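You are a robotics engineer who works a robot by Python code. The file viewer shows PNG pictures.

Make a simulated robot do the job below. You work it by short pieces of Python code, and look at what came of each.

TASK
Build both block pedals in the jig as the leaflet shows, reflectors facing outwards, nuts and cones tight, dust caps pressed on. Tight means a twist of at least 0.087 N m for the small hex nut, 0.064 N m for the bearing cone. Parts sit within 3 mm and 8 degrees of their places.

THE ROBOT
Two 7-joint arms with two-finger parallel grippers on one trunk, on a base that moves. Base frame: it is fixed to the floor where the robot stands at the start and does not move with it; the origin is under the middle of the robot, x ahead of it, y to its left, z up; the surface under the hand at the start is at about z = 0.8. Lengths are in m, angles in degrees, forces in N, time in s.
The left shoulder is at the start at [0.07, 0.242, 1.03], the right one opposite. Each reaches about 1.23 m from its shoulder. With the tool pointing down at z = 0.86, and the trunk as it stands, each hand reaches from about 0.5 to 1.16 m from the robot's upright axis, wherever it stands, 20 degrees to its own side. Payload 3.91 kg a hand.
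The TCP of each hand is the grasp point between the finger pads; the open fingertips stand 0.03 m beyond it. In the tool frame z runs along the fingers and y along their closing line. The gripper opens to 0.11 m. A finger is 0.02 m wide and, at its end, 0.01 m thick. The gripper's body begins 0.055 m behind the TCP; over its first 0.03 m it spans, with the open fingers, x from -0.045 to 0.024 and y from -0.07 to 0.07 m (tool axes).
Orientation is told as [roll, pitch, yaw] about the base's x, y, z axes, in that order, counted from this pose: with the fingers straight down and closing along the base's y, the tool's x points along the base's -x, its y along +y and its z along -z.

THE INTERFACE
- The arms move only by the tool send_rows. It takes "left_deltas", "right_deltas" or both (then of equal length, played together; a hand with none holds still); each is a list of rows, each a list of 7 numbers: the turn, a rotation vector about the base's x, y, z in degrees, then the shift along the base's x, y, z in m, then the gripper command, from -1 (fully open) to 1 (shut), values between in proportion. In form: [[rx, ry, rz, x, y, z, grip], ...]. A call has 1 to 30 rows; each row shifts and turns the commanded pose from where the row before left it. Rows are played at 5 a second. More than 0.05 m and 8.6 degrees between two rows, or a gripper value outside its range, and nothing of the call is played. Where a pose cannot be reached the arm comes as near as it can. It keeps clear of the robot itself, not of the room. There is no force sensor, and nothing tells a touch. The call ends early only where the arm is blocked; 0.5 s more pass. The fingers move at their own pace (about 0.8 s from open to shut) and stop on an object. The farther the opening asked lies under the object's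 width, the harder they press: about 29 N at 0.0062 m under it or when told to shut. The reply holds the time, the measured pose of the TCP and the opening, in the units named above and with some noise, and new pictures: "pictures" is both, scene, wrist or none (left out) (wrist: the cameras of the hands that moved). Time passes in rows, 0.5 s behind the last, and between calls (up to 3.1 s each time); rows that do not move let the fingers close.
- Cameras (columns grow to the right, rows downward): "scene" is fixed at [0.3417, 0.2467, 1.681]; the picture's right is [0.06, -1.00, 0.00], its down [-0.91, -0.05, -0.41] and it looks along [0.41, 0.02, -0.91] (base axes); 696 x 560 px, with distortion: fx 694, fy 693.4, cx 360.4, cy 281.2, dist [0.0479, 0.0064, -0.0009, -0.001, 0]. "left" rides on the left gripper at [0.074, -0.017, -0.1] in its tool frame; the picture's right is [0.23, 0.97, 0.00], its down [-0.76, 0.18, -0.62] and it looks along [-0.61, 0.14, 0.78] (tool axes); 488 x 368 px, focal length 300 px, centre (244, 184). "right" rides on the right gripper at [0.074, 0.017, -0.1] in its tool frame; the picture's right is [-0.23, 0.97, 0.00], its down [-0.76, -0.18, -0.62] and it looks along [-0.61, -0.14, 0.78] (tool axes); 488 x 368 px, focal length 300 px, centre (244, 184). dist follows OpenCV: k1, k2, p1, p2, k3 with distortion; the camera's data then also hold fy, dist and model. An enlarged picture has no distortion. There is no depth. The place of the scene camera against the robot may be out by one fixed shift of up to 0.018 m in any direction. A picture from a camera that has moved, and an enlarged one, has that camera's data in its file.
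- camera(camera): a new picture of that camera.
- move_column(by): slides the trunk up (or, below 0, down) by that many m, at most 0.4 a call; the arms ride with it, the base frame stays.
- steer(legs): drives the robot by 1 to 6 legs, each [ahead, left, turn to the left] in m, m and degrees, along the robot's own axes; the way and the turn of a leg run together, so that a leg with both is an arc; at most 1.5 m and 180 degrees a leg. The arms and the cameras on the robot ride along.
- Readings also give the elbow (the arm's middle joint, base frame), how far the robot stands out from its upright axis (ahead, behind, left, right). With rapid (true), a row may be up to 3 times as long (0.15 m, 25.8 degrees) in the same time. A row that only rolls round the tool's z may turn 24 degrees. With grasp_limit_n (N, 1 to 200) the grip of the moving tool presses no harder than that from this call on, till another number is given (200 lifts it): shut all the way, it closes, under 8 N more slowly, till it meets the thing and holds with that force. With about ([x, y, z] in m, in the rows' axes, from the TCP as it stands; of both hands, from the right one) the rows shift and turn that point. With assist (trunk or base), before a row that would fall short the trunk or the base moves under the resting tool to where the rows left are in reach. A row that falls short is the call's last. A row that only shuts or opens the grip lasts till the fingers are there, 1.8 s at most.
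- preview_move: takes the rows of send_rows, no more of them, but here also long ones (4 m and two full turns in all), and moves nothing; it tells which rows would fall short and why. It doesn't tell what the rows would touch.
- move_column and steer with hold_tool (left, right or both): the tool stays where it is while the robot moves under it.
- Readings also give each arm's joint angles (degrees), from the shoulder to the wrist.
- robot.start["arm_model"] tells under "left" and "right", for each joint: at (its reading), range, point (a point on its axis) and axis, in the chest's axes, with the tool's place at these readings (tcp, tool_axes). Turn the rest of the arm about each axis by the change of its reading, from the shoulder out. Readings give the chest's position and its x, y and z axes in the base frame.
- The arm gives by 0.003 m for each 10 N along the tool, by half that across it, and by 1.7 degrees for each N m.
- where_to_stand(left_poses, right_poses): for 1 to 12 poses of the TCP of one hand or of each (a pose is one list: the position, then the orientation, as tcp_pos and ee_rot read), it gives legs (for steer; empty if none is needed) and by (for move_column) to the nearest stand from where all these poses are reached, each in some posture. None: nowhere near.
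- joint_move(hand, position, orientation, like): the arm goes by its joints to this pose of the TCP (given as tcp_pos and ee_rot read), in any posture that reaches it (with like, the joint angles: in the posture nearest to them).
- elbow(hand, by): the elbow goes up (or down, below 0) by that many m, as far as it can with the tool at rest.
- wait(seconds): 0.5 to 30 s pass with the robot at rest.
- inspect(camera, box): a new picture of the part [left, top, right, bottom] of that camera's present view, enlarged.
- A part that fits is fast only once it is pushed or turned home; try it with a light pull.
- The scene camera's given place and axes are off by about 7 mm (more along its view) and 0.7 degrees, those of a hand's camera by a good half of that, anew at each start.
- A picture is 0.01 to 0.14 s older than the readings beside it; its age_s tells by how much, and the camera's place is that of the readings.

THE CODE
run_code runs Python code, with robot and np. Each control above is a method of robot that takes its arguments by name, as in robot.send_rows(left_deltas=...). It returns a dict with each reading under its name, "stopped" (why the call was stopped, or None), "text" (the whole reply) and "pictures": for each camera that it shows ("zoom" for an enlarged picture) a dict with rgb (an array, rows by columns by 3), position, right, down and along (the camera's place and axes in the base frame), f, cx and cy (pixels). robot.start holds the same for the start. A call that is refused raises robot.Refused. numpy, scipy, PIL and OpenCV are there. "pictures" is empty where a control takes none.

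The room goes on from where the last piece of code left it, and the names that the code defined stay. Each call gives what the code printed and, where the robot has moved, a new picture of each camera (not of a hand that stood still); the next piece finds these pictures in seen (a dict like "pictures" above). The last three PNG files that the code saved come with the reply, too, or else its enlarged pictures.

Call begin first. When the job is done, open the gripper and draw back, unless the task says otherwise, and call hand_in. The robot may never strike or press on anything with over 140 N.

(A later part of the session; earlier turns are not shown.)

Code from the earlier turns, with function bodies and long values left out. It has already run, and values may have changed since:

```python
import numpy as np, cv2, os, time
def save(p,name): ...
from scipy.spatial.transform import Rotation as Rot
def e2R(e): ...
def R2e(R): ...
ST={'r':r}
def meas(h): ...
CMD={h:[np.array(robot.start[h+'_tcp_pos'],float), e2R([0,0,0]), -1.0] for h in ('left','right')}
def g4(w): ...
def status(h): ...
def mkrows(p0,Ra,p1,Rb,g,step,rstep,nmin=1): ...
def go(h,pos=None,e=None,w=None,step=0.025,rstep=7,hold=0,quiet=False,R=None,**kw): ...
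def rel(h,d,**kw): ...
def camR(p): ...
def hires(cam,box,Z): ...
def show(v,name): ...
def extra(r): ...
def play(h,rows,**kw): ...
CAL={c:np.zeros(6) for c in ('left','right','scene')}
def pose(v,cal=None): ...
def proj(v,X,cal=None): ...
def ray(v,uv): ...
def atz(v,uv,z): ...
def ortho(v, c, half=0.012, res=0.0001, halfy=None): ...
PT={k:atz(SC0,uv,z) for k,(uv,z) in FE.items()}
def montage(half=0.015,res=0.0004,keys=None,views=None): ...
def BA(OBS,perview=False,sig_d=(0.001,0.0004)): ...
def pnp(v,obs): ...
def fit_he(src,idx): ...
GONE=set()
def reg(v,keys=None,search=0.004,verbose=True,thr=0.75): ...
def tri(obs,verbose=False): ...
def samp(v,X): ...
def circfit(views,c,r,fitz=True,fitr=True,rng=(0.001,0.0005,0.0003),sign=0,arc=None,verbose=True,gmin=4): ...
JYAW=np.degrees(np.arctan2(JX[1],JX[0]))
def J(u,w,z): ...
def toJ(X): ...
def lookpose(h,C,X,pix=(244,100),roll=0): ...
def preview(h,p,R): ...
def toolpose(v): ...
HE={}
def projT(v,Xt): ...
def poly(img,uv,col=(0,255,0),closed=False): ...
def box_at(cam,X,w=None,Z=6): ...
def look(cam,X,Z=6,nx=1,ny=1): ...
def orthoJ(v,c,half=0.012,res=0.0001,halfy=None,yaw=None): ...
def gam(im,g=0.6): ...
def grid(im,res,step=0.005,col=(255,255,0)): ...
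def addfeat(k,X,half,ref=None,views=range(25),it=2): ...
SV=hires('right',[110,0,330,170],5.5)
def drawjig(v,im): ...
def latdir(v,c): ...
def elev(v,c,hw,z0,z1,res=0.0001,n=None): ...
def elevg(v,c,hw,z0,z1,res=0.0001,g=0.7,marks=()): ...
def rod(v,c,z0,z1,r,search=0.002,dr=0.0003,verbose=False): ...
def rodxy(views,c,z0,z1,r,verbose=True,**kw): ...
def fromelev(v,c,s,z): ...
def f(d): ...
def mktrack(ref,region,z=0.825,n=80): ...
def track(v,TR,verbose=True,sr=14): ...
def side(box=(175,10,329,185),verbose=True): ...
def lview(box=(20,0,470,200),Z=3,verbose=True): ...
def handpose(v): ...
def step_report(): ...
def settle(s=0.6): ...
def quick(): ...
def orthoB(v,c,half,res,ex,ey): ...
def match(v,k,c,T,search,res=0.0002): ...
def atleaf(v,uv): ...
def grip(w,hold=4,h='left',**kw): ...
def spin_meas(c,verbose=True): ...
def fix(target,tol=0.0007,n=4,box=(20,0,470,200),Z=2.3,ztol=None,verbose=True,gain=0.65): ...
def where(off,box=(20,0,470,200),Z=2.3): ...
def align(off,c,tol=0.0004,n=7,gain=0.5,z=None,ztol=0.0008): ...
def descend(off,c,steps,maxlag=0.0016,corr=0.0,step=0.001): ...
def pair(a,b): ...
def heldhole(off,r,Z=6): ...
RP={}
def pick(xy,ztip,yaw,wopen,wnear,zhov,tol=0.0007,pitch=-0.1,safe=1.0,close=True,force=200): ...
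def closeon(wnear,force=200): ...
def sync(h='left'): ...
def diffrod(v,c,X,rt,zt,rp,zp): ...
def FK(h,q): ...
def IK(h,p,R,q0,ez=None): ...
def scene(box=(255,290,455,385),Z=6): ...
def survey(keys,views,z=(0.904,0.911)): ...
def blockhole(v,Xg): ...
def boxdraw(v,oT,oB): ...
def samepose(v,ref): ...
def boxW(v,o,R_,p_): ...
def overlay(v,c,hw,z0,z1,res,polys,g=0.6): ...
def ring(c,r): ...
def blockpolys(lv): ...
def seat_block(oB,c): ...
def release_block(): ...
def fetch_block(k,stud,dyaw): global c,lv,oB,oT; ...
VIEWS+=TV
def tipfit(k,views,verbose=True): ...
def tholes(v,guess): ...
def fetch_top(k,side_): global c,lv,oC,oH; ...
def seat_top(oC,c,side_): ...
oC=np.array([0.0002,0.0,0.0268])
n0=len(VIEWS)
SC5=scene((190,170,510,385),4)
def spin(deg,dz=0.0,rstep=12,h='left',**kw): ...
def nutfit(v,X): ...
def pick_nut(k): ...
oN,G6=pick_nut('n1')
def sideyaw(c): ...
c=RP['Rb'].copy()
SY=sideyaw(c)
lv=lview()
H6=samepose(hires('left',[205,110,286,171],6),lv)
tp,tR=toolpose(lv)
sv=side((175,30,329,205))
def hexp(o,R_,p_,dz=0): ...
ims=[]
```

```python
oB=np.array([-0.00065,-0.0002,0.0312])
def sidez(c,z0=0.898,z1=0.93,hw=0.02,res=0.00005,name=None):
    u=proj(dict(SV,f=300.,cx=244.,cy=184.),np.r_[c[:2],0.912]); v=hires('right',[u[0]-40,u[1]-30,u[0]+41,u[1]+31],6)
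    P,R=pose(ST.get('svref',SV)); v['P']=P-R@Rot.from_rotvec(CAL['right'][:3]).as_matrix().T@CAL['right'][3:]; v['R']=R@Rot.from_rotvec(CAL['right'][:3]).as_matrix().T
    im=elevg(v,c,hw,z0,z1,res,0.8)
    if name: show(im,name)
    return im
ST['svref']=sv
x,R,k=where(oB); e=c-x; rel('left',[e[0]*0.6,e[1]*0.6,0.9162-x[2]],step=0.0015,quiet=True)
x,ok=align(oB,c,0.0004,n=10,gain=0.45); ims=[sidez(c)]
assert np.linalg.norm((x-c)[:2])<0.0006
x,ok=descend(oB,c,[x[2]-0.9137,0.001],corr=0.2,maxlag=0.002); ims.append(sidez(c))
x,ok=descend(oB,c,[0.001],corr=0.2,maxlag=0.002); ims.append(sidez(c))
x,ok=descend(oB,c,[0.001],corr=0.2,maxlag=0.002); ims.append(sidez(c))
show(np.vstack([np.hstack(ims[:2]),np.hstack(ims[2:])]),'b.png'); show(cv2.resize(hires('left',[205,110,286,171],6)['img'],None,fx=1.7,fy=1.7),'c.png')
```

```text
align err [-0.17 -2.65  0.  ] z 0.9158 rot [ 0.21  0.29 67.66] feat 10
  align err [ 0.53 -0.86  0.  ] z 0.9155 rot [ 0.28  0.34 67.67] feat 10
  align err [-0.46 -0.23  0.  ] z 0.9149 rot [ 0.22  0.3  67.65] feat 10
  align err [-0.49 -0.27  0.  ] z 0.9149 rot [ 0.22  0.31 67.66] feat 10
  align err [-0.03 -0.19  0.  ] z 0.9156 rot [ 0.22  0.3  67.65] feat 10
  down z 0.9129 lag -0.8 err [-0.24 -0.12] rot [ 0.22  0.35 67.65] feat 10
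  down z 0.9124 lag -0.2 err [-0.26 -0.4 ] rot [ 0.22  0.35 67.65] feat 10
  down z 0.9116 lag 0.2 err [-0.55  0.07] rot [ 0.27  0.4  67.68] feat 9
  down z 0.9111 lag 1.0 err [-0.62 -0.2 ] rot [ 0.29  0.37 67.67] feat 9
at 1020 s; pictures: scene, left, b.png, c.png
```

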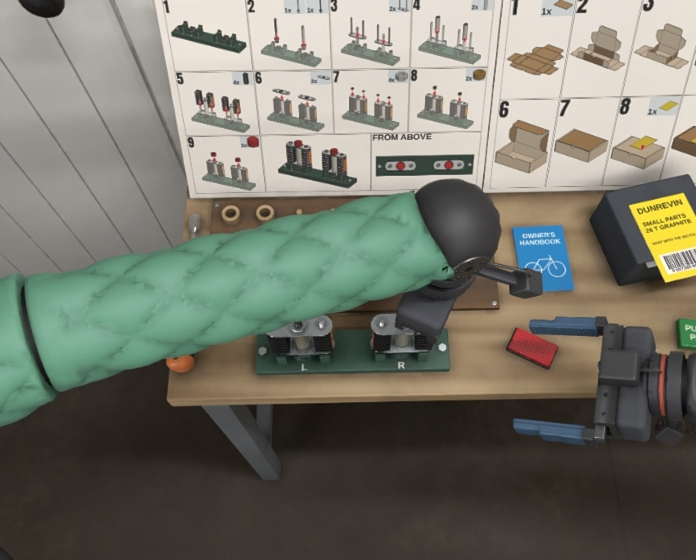

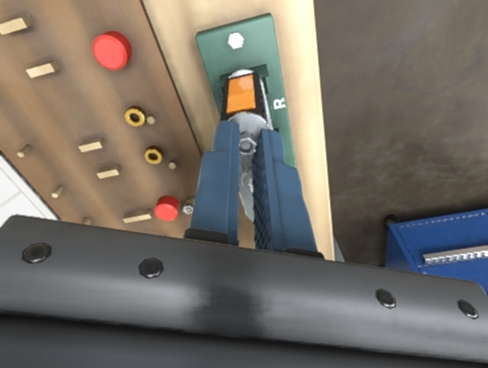

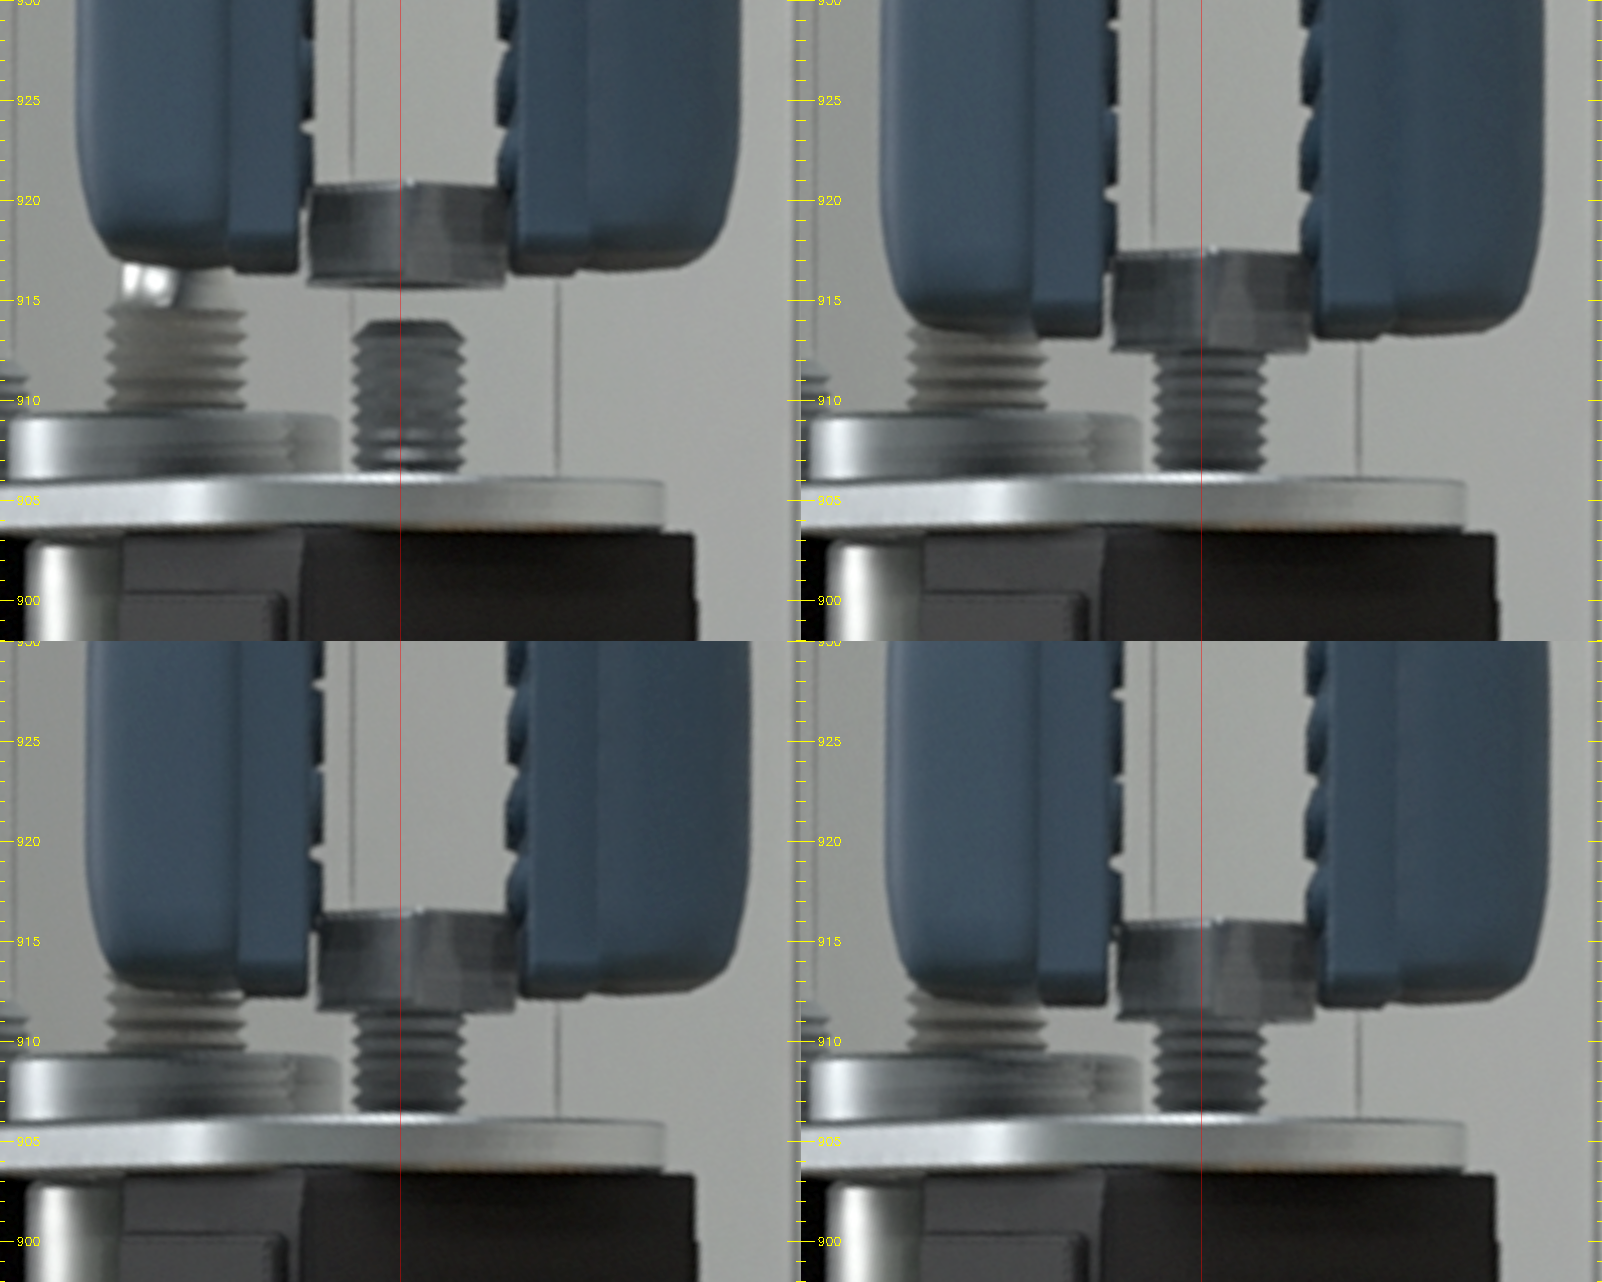

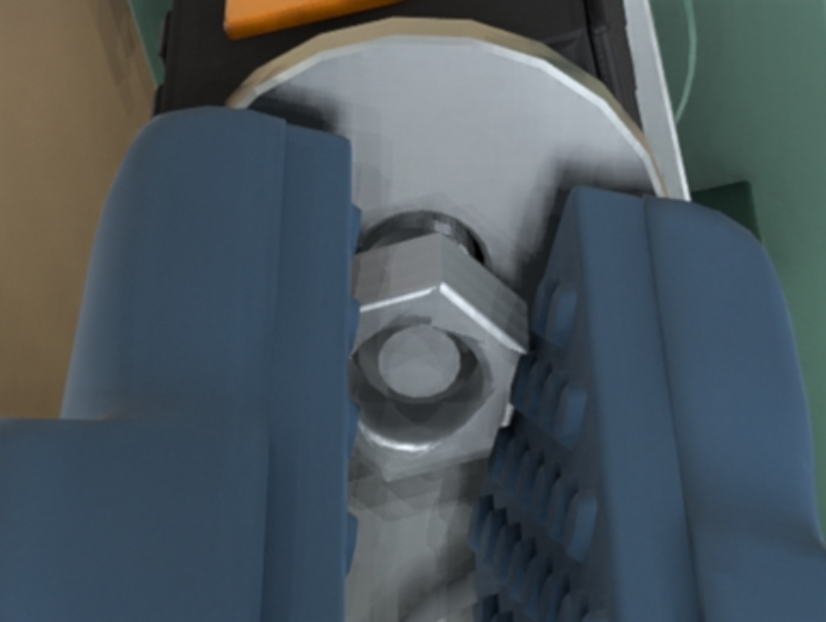

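```python
x,ok=descend(oB,c,[0.0008],corr=0.3,maxlag=0.002); ims=[sidez(c)]
def turn(deg,o,dz=0.0,rstep=10,hold=0):
    """turn about the vertical through the tool point o"""
    n=int(np.ceil(abs(deg)/rstep)); R=CMD['left'][1].copy(); rows=[]; dR=Rot.from_rotvec([0,0,deg/n],degrees=True).as_matrix(); oo=np.array([o[0],o[1],0])
    for i in range(n):
        R2=dR@R; s=R@oo-R2@oo; R=R2; rows.append([0,0,float(deg/n),float(s[0]),float(s[1]),float(dz/n),float(CMD['left'][2])])
    return play('left',rows+[[0,0,0,0,0,0,float(CMD['left'][2])]]*hold)
def report(o,c,tag=''):
    x,R,k=where(o); print(tag,'z %.4f'%x[2],'err',((c-x)[:2]*1000).round(2),'rot',R2e(R).round(2),'cmdyaw %.1f'%R2e(CMD['left'][1])[2],'open',ST['r']['left_opening'],'feat',k); return x,R
for i in range(3):
    turn(-60,oB,-0.00017,rstep=7.5); x,R=report(oB,c); ims.append(sidez(c))
show(np.vstack([np.hstack(ims[:2]),np.hstack(ims[2:])]),'b.png'); show(cv2.resize(hires('left',[205,110,286,171],6)['img'],None,fx=1.7,fy=1.7),'c.png')
```

```text
down z 0.9095 lag -0.8 err [ 0.45 -0.4 ] rot [ 0.09  0.31 67.63] feat 9
 z 0.9092 err [-0.07 -0.15] rot [-0.14  0.22  7.8 ] cmdyaw 7.4 open 0.0089 feat 4
 z 0.9089 err [-0.02  0.36] rot [ -0.13   0.02 -52.18] cmdyaw -52.6 open 0.0089 feat 9
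 z 0.9089 err [-0.34  0.43] rot [  -0.17   -0.14 -112.18] cmdyaw -112.6 open 0.0089 feat 5
at 1029 s; pictures: scene, left, b.png, c.png
```

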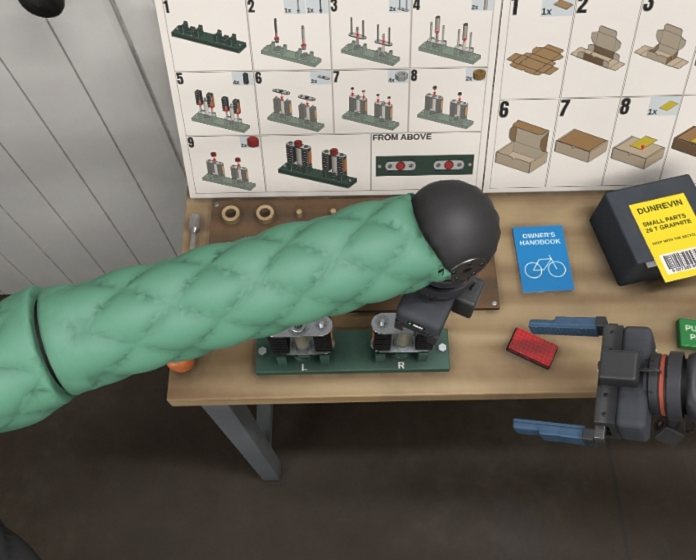

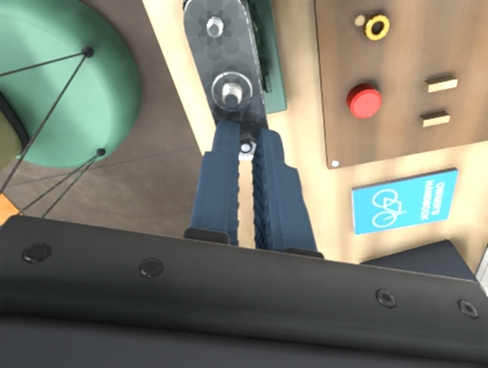

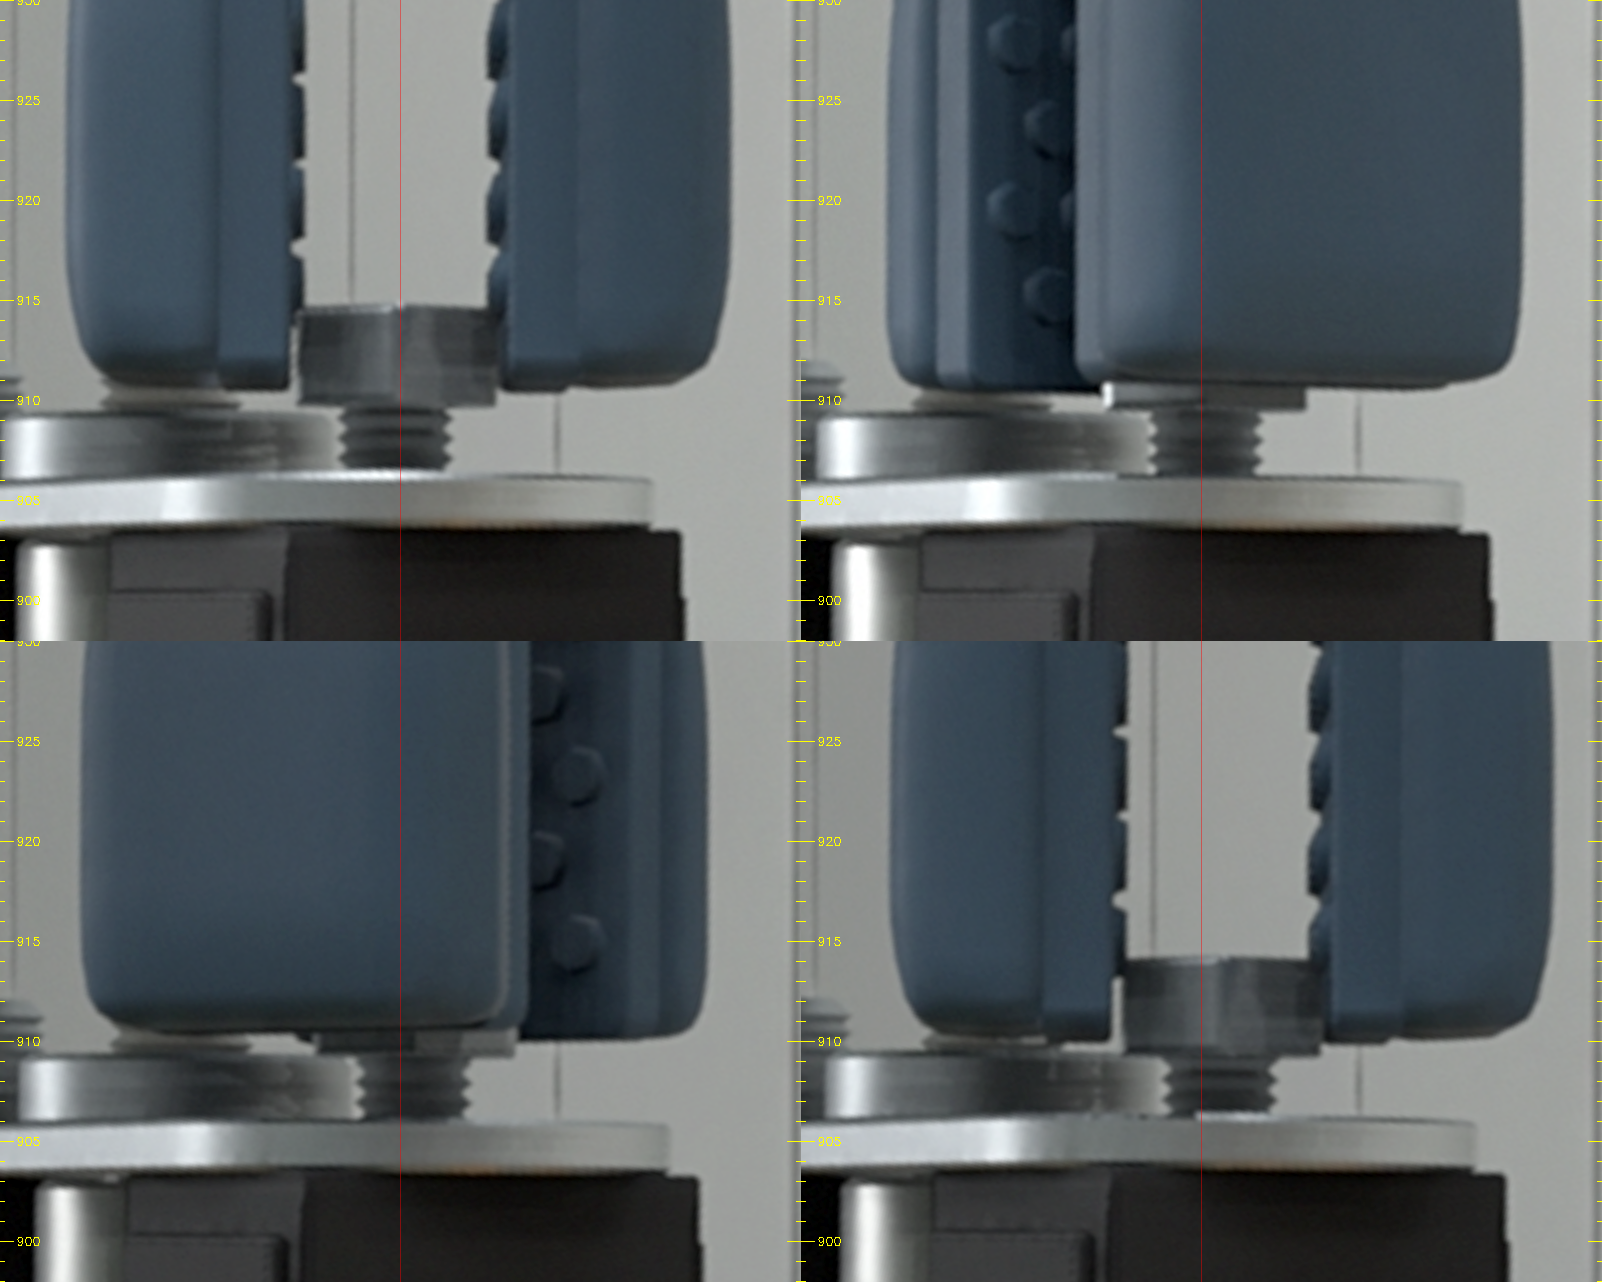

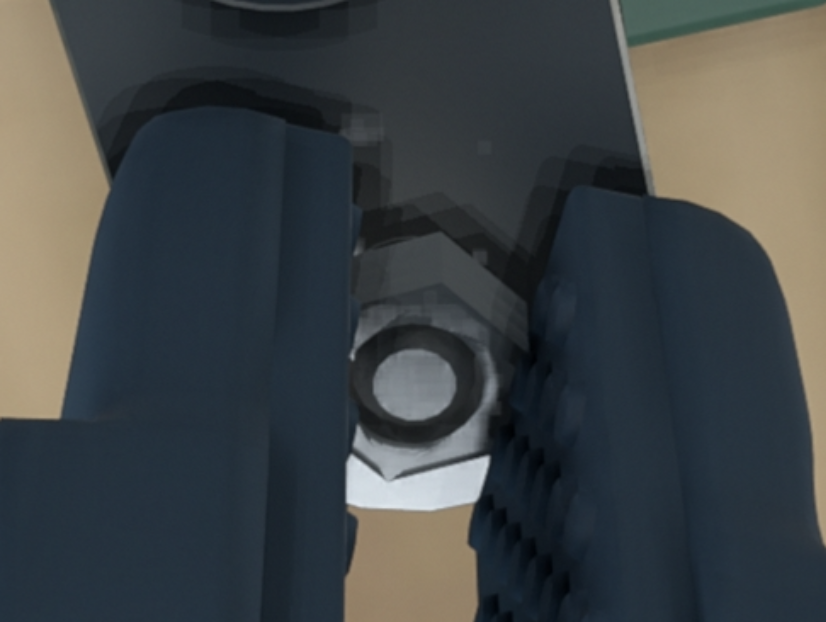

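```python
Z0=np.zeros(3)
def nutimg(): return cv2.resize(hires('left',[225,122,271,168],6)['img'],None,fx=1.0,fy=1.0)
grip(0.016,hold=2); settle(); a=sidez(c); 
oF=np.array([0,0,0.0306])   # fingertip centre
def center(c,ztip,tol=0.0006,n=3,ztol=0.0006,verbose=False):
    for i in range(n+1):
        x,R,k=where(oF); e=np.r_[c[:2],ztip]-x
        if (np.linalg.norm(e[:2])<tol and abs(e[2])<ztol) or i==n: break
        assert np.linalg.norm(e)<0.005
        rel('left',e*0.55,quiet=True)
    return e,k
def stroke(c,ztip,force=12,deg=60,dz=-0.00017,wopen=0.016,back=True):
    if back: turn(deg,Z0,0,rstep=15)
    e,k=center(c,ztip)
    go('left',w=0.0,hold=3,quiet=True,grasp_limit_n=force); o0=ST['r']['left_opening']
    turn(-deg,Z0,dz,rstep=7.5); settle(0.5); o1=ST['r']['left_opening']; im=nutimg(); s=sidez(c,0.902,0.918,0.0115,0.00008)
    print('stroke err',(e*1000).round(1),'feat',k,'open',o0,o1,'yaw',ST['r']['left_ee_rot'][2])
    go('left',w=wopen,hold=2,quiet=True)
    return np.vstack([cv2.resize(im,(s.shape[1],s.shape[1])),s])
ims=[]; zt=0.9099
for i in range(6):
    ims.append(stroke(c,zt)); zt-=0.00017
show(a,'a.png'); show(np.hstack(ims),'b.png'); show(sidez(c),'c.png')
```

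```text
opening 0.0161
stroke err [ 0.5 -0.2 -0.5] feat 9 open 0.0094 0.0095 yaw -112.0
stroke err [ 0.3 -0.1 -0.5] feat 9 open 0.0095 0.0095 yaw -112.0
stroke err [0.  0.  0.6] feat 9 open 0.0095 0.0095 yaw -112.3
stroke err [-0.9 -0.1 -0.3] feat 9 open 0.0093 0.0093 yaw -112.4
stroke err [ 0.2 -0.1 -0.5] feat 9 open 0.0095 0.0095 yaw -112.2
stroke err [ 0.3 -0.9  0.6] feat 9 open 0.0096 0.0096 yaw -112.4
at 1084 s; pictures: scene, left, a.png, b.png, c.png
```

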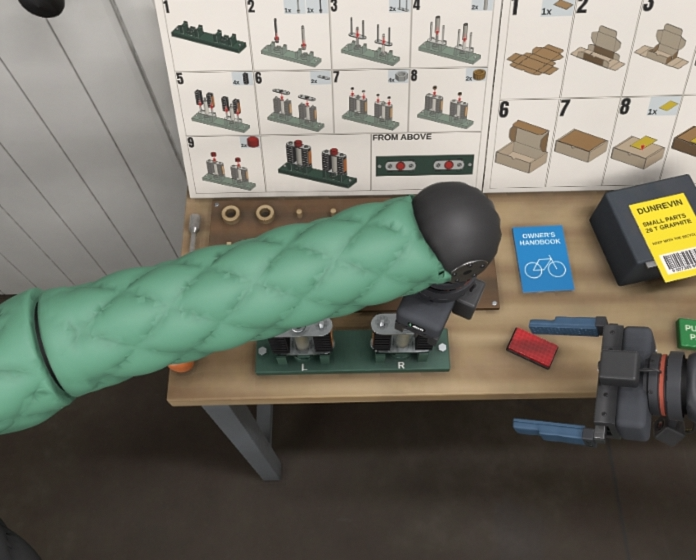

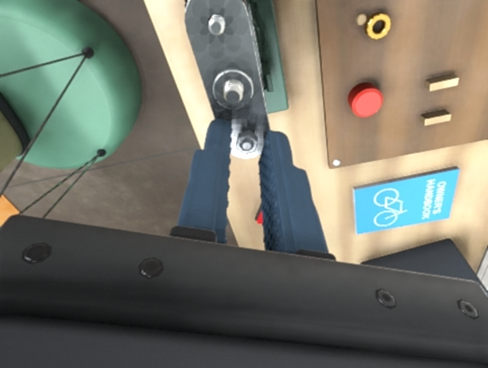

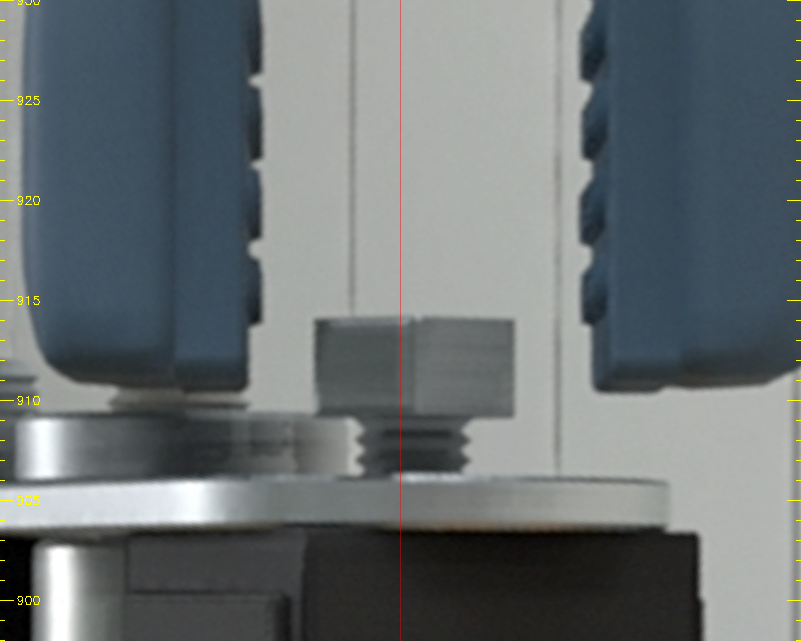

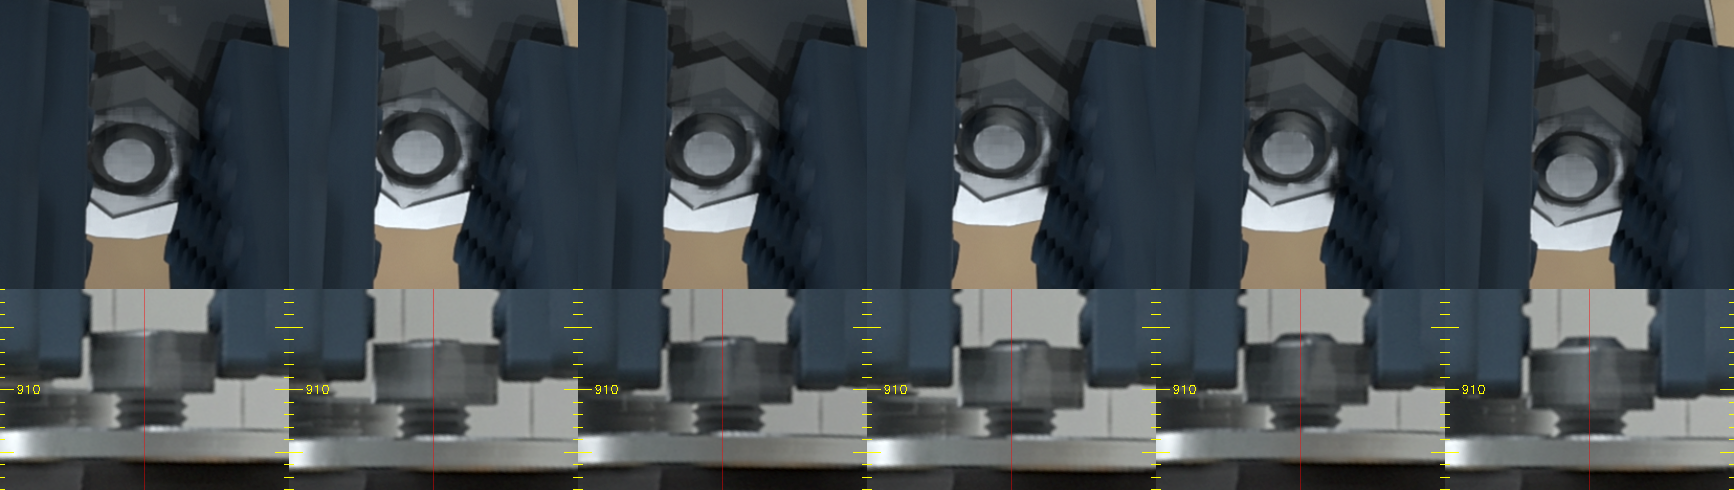

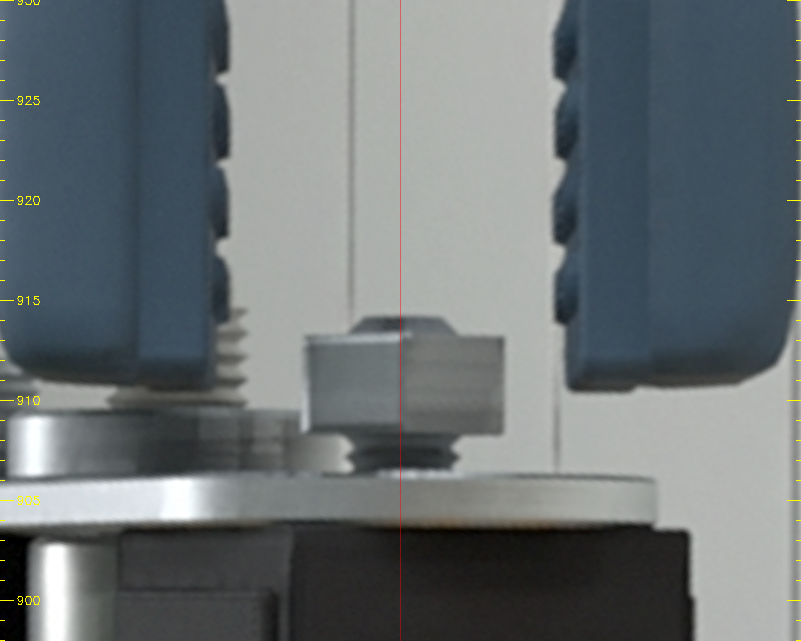

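```python
def stroke(c,ztip,force=12,deg=60,dz=-0.0007,wopen=0.016,back=True):
    if back: turn(deg,Z0,0.0004,rstep=15)
    e,k=center(c,ztip)
    go('left',w=0.0,hold=3,quiet=True,grasp_limit_n=force); o0=ST['r']['left_opening']
    turn(-deg/2,Z0,dz/2,rstep=7.5); om=ST['r']['left_opening']; turn(-deg/2,Z0,dz/2,rstep=7.5); settle(0.5); o1=ST['r']['left_opening']; im=nutimg(); s=sidez(c,0.902,0.918,0.0115,0.00008)
    print('stroke err',(e*1000).round(1),'feat',k,'open',o0,om,o1,'yaw',ST['r']['left_ee_rot'][2])
    go('left',w=wopen,hold=2,quiet=True); ST['cam']=max(om,o1)-o0
    return np.vstack([cv2.resize(im,(s.shape[1],s.shape[1])),s])
def sheet(ims,n=6):
    ims=ims+[ims[0]*0]*((-len(ims))%n); return np.vstack([np.hstack(ims[i:i+n]) for i in range(0,len(ims),n)])
ims=[]; zt=0.9090
for i in range(12):
    ims.append(stroke(c,zt)); zt=max(0.9076,zt-0.00017)
    if ST['cam']>0.0003: break
show(sheet(ims),'b.png'); show(sidez(c),'c.png')
```

```text
stroke err [ 0.4 -0.2 -0.1] feat 9 open 0.0095 0.0095 0.0095 yaw -112.1
stroke err [ 0.  -0.8 -0.4] feat 9 open 0.0093 0.0093 0.0093 yaw -112.0
stroke err [0.4 0.2 0.6] feat 9 open 0.0092 0.0092 0.0092 yaw -112.4
stroke err [0.4 0.2 0.4] feat 9 open 0.0095 0.0095 0.0095 yaw -112.2
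stroke err [-0.2 -0.1 -0.2] feat 9 open 0.0094 0.0094 0.0094 yaw -112.2
stroke err [0.1 0.4 0.2] feat 9 open 0.0092 0.0092 0.0092 yaw -112.5
stroke err [ 0.5  0.1 -0. ] feat 9 open 0.0095 0.0095 0.0095 yaw -112.4
stroke err [ 0.  -0.3 -0.4] feat 9 open 0.0095 0.0095 0.0095 yaw -112.5
stroke err [-0.2  0.1  0.2] feat 9 open 0.0097 0.0097 0.0097 yaw -112.3
stroke err [-0.2  0.4  0.2] feat 9 open 0.0096 0.0096 0.0096 yaw -112.3
stroke err [-0.  -0.6  0.1] feat 9 open 0.0091 0.0091 0.0091 yaw -112.4
stroke err [-0.1  0.  -0. ] feat 10 open 0.0093 0.0093 0.0093 yaw -112.4
at 1194 s; pictures: scene, left, b.png, c.png
```

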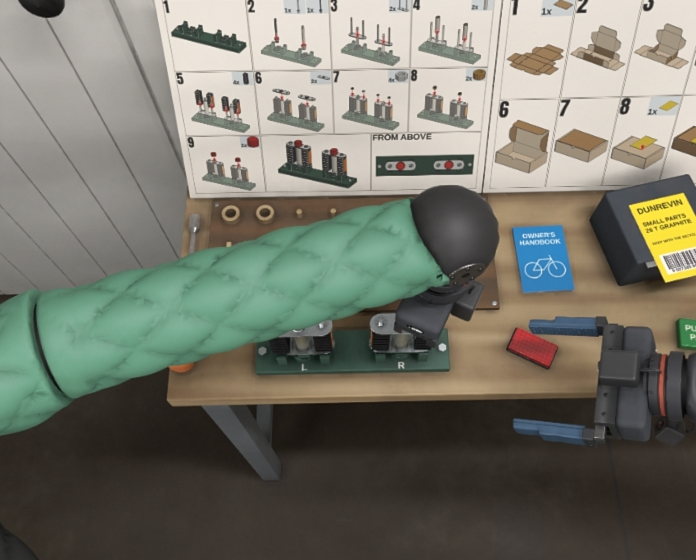

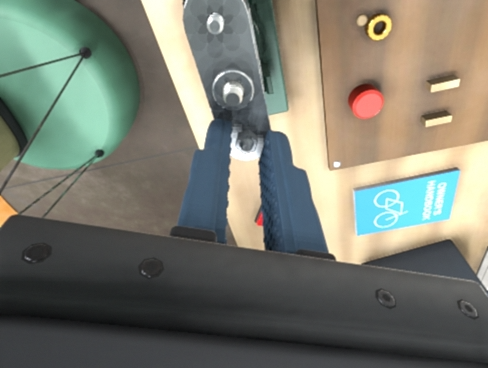

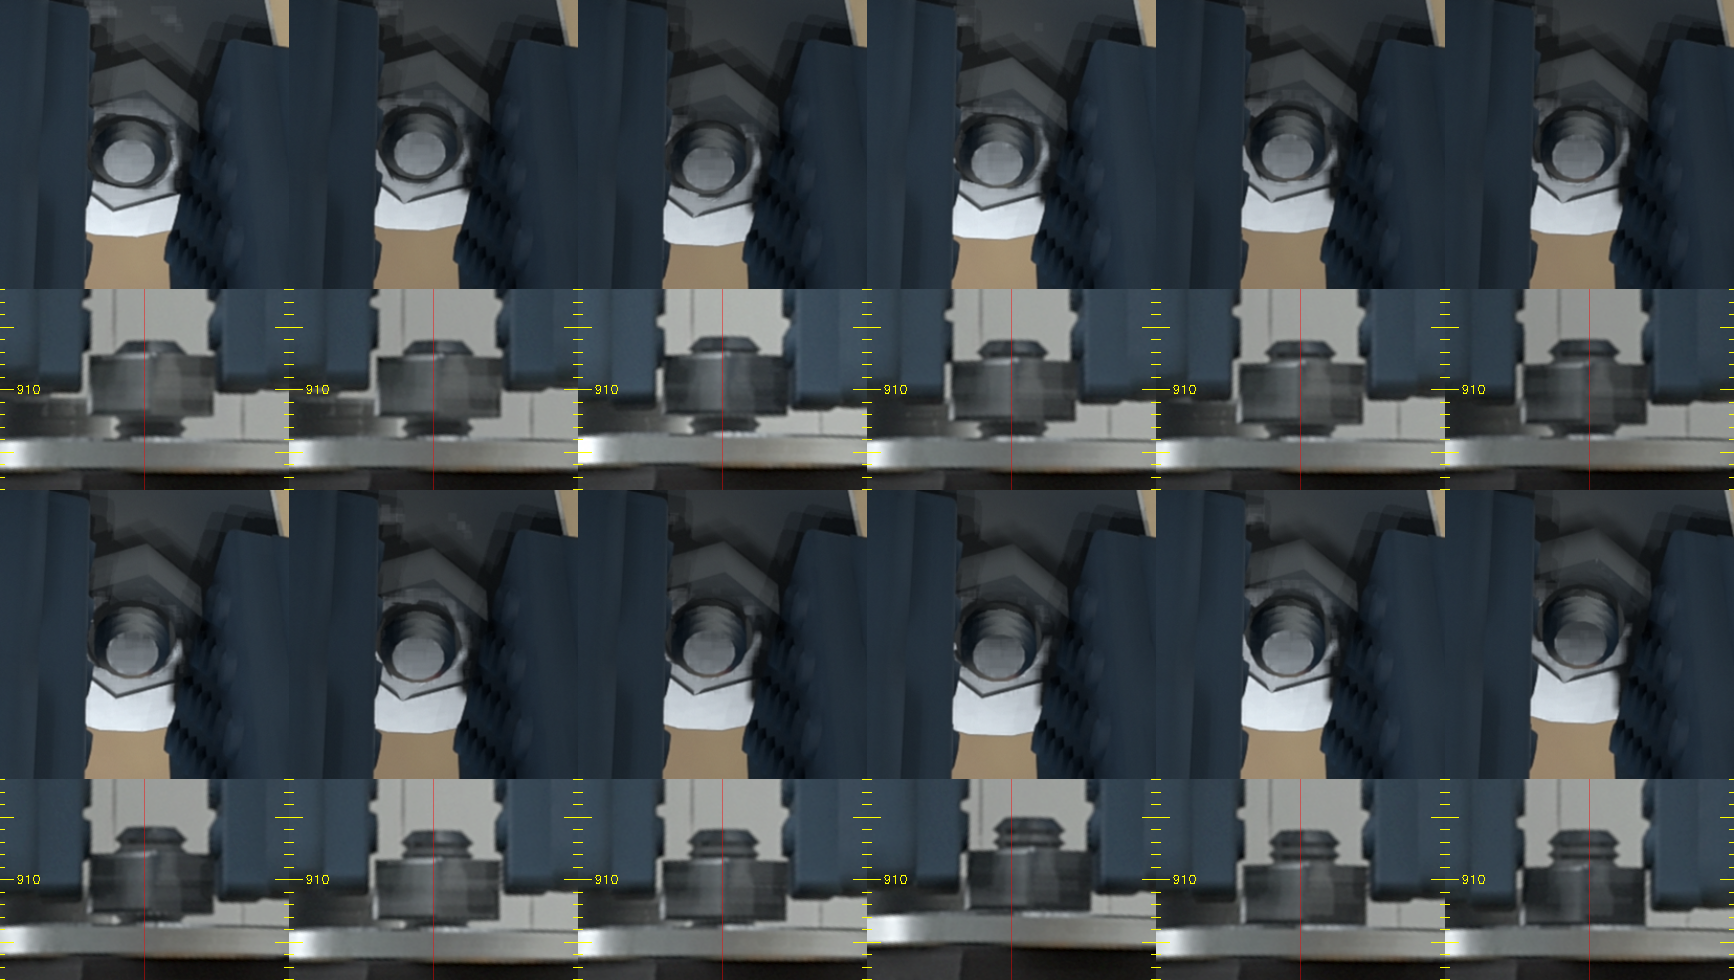

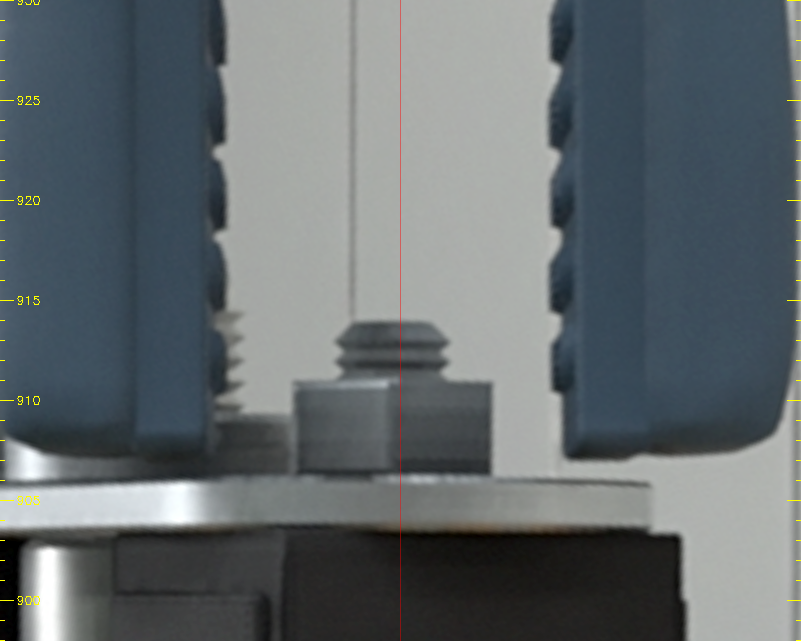

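```python
def hexangle(v,ztop_tool):
    """angle of the hex in the hand's frame (0 = flats square to the pads), from the hand camera"""
    g=cv2.GaussianBlur(np.sqrt(v['img'].astype(np.float32)+2),(0,0),1.0)
    def score(x):
        cx,cy,a=x; out=0
        for k in (0,2,3,5):
            n=np.array([np.cos(a+np.radians(30+60*k)),np.sin(a+np.radians(30+60*k)),0]); t=np.array([-n[1],n[0],0])
            P=np.array([cx,cy,ztop_tool])+n*0.0049+np.linspace(-0.0024,0.0024,14)[:,None]*t
            s=[]
            for d in (-0.00018,0.00018):
                uv=projT(v,P+n*d).astype(np.float32); s.append(cv2.remap(g,uv[None,:,0],uv[None,:,1],cv2.INTER_LINEAR)[0])
            out+=np.sqrt(np.abs((s[1]-s[0]).sum(1)).clip(0,3)).mean()
        return out
    best=max(((score((cx,cy,np.radians(a))),cx,cy,a) for cx in np.arange(-0.0015,0.00151,0.00015) for cy in (-0.0002,0,0.0002) for a in np.arange(-30,30,3)))
    return best
turn(60,Z0,0.0004,rstep=15); e,k=center(c,0.9072); print(e*1000)
go('left',w=0.0,hold=3,quiet=True,grasp_limit_n=12); ims=[]
def snap():
    settle(0.5); v=hires('left',[215,112,281,178],6); im=gam(v['img'],0.7); print('open',ST['r']['left_opening'],'yaw',ST['r']['left_ee_rot'][2],'cmd %.1f'%R2e(CMD['left'][1])[2]); return im
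ims.append(snap())
for i in range(4):
    turn(-15,Z0,-0.0001,rstep=5); ims.append(snap())
    if ST['r']['left_opening']>0.0105: break
show(np.hstack(ims),'b.png'); show(sidez(c),'c.png')
```

```text
[-0.5288 -0.2583  0.0069]
open 0.0094 yaw -52.2 cmd -52.6
open 0.0094 yaw -67.5 cmd -67.6
open 0.0094 yaw -82.3 cmd -82.6
open 0.0094 yaw -97.4 cmd -97.6
open 0.0094 yaw -112.6 cmd -112.6
at 1205 s; pictures: scene, left, b.png, c.png
```

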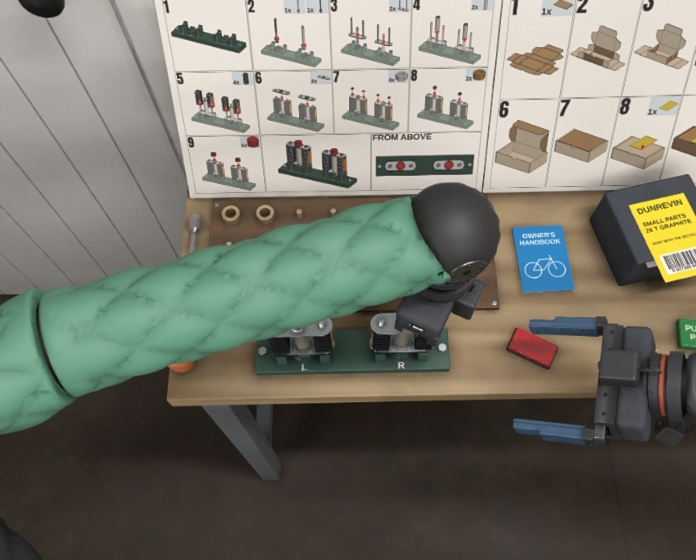

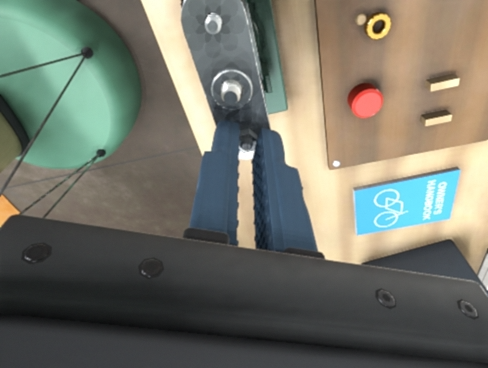

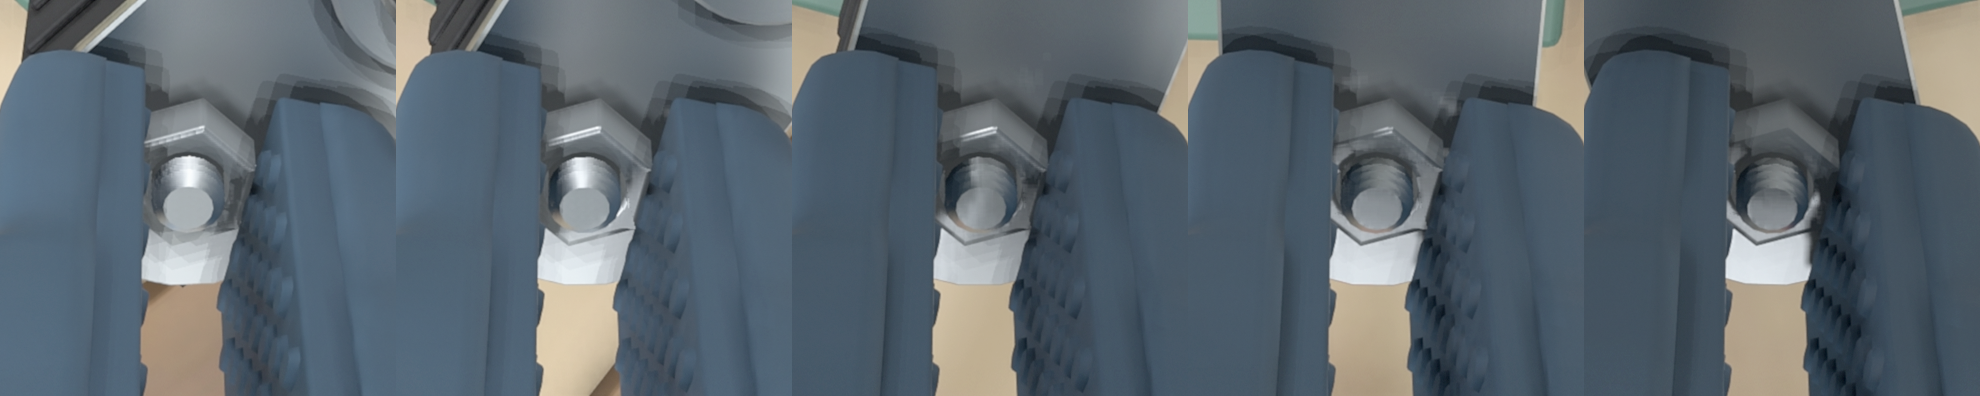

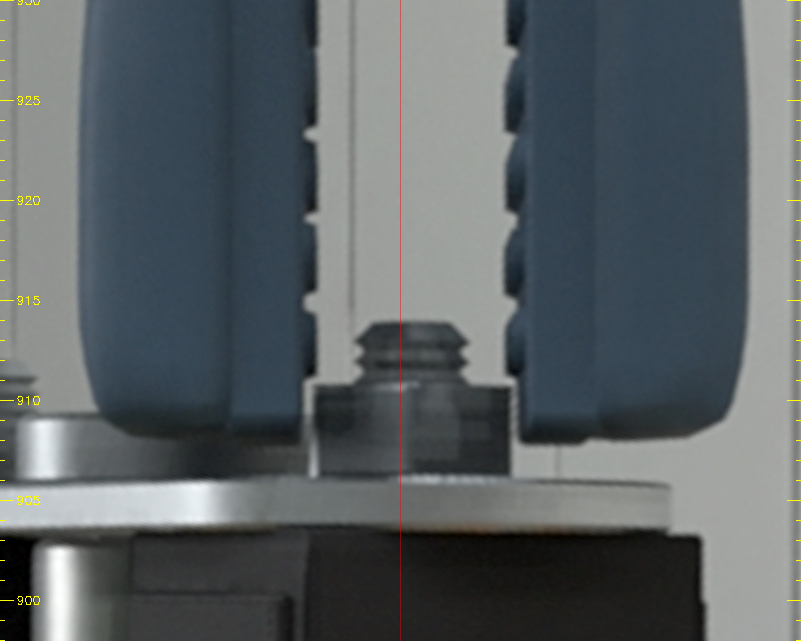

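```python
def tstroke(c,ztip,force,y0,deg=60,step=15,lim=0.0004):
    """open, turn back to yaw y0, close with force, turn clockwise in steps until the jaws are prised open"""
    go('left',w=0.016,hold=2,quiet=True)
    d=(y0-R2e(CMD['left'][1])[2]+180)%360-180
    if abs(d)>0.5: turn(d,Z0,0.0004*d/60,rstep=15)
    e,k=center(c,ztip,ztol=0.0005)
    go('left',w=0.0,hold=3,quiet=True,grasp_limit_n=force); settle(0.5); o0=ST['r']['left_opening']; os_=[o0]; ims=[gam(hires('left',[215,112,281,178],6)['img'],0.7)]; done=0
    while done<deg-0.1:
        turn(-step,Z0,-0.0005*step/60,rstep=4); done+=step; settle(0.5); os_.append(ST['r']['left_opening']); ims.append(gam(hires('left',[215,112,281,178],6)['img'],0.7))
        if os_[-1]-o0>lim: break
    print('force',force,'from',round(y0,1),'turned',done,'open',os_,'err',(e*1000).round(1))
    return os_[-1]-o0>lim,done,[cv2.resize(i,None,fx=0.7,fy=0.7,interpolation=cv2.INTER_AREA) for i in ims]
ims=[]
for i in range(4):
    hit,done,im=tstroke(c,0.9072,12,-52.6); ims+=im+[im[0]*0]*(5-len(im))
    if hit: break
show(sheet(ims,5),'b.png'); show(sidez(c),'c.png')
```

```text
force 12 from -52.6 turned 60 open [0.0095, 0.0095, 0.0095, 0.0094, 0.0095] err [ 0.7 -0.8  0. ]
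force 12 from -52.6 turned 60 open [0.0093, 0.0093, 0.0093, 0.0093, 0.0093] err [ 0.1 -0.3 -0.2]
force 12 from -52.6 turned 60 open [0.0097, 0.0097, 0.0097, 0.0097, 0.01] err [ 0.4 -0.1 -0.3]
force 12 from -52.6 turned 15 open [0.0101, 0.0107] err [-0.4  0.5 -0.6]
at 1256 s; pictures: scene, left, b.png, c.png
```

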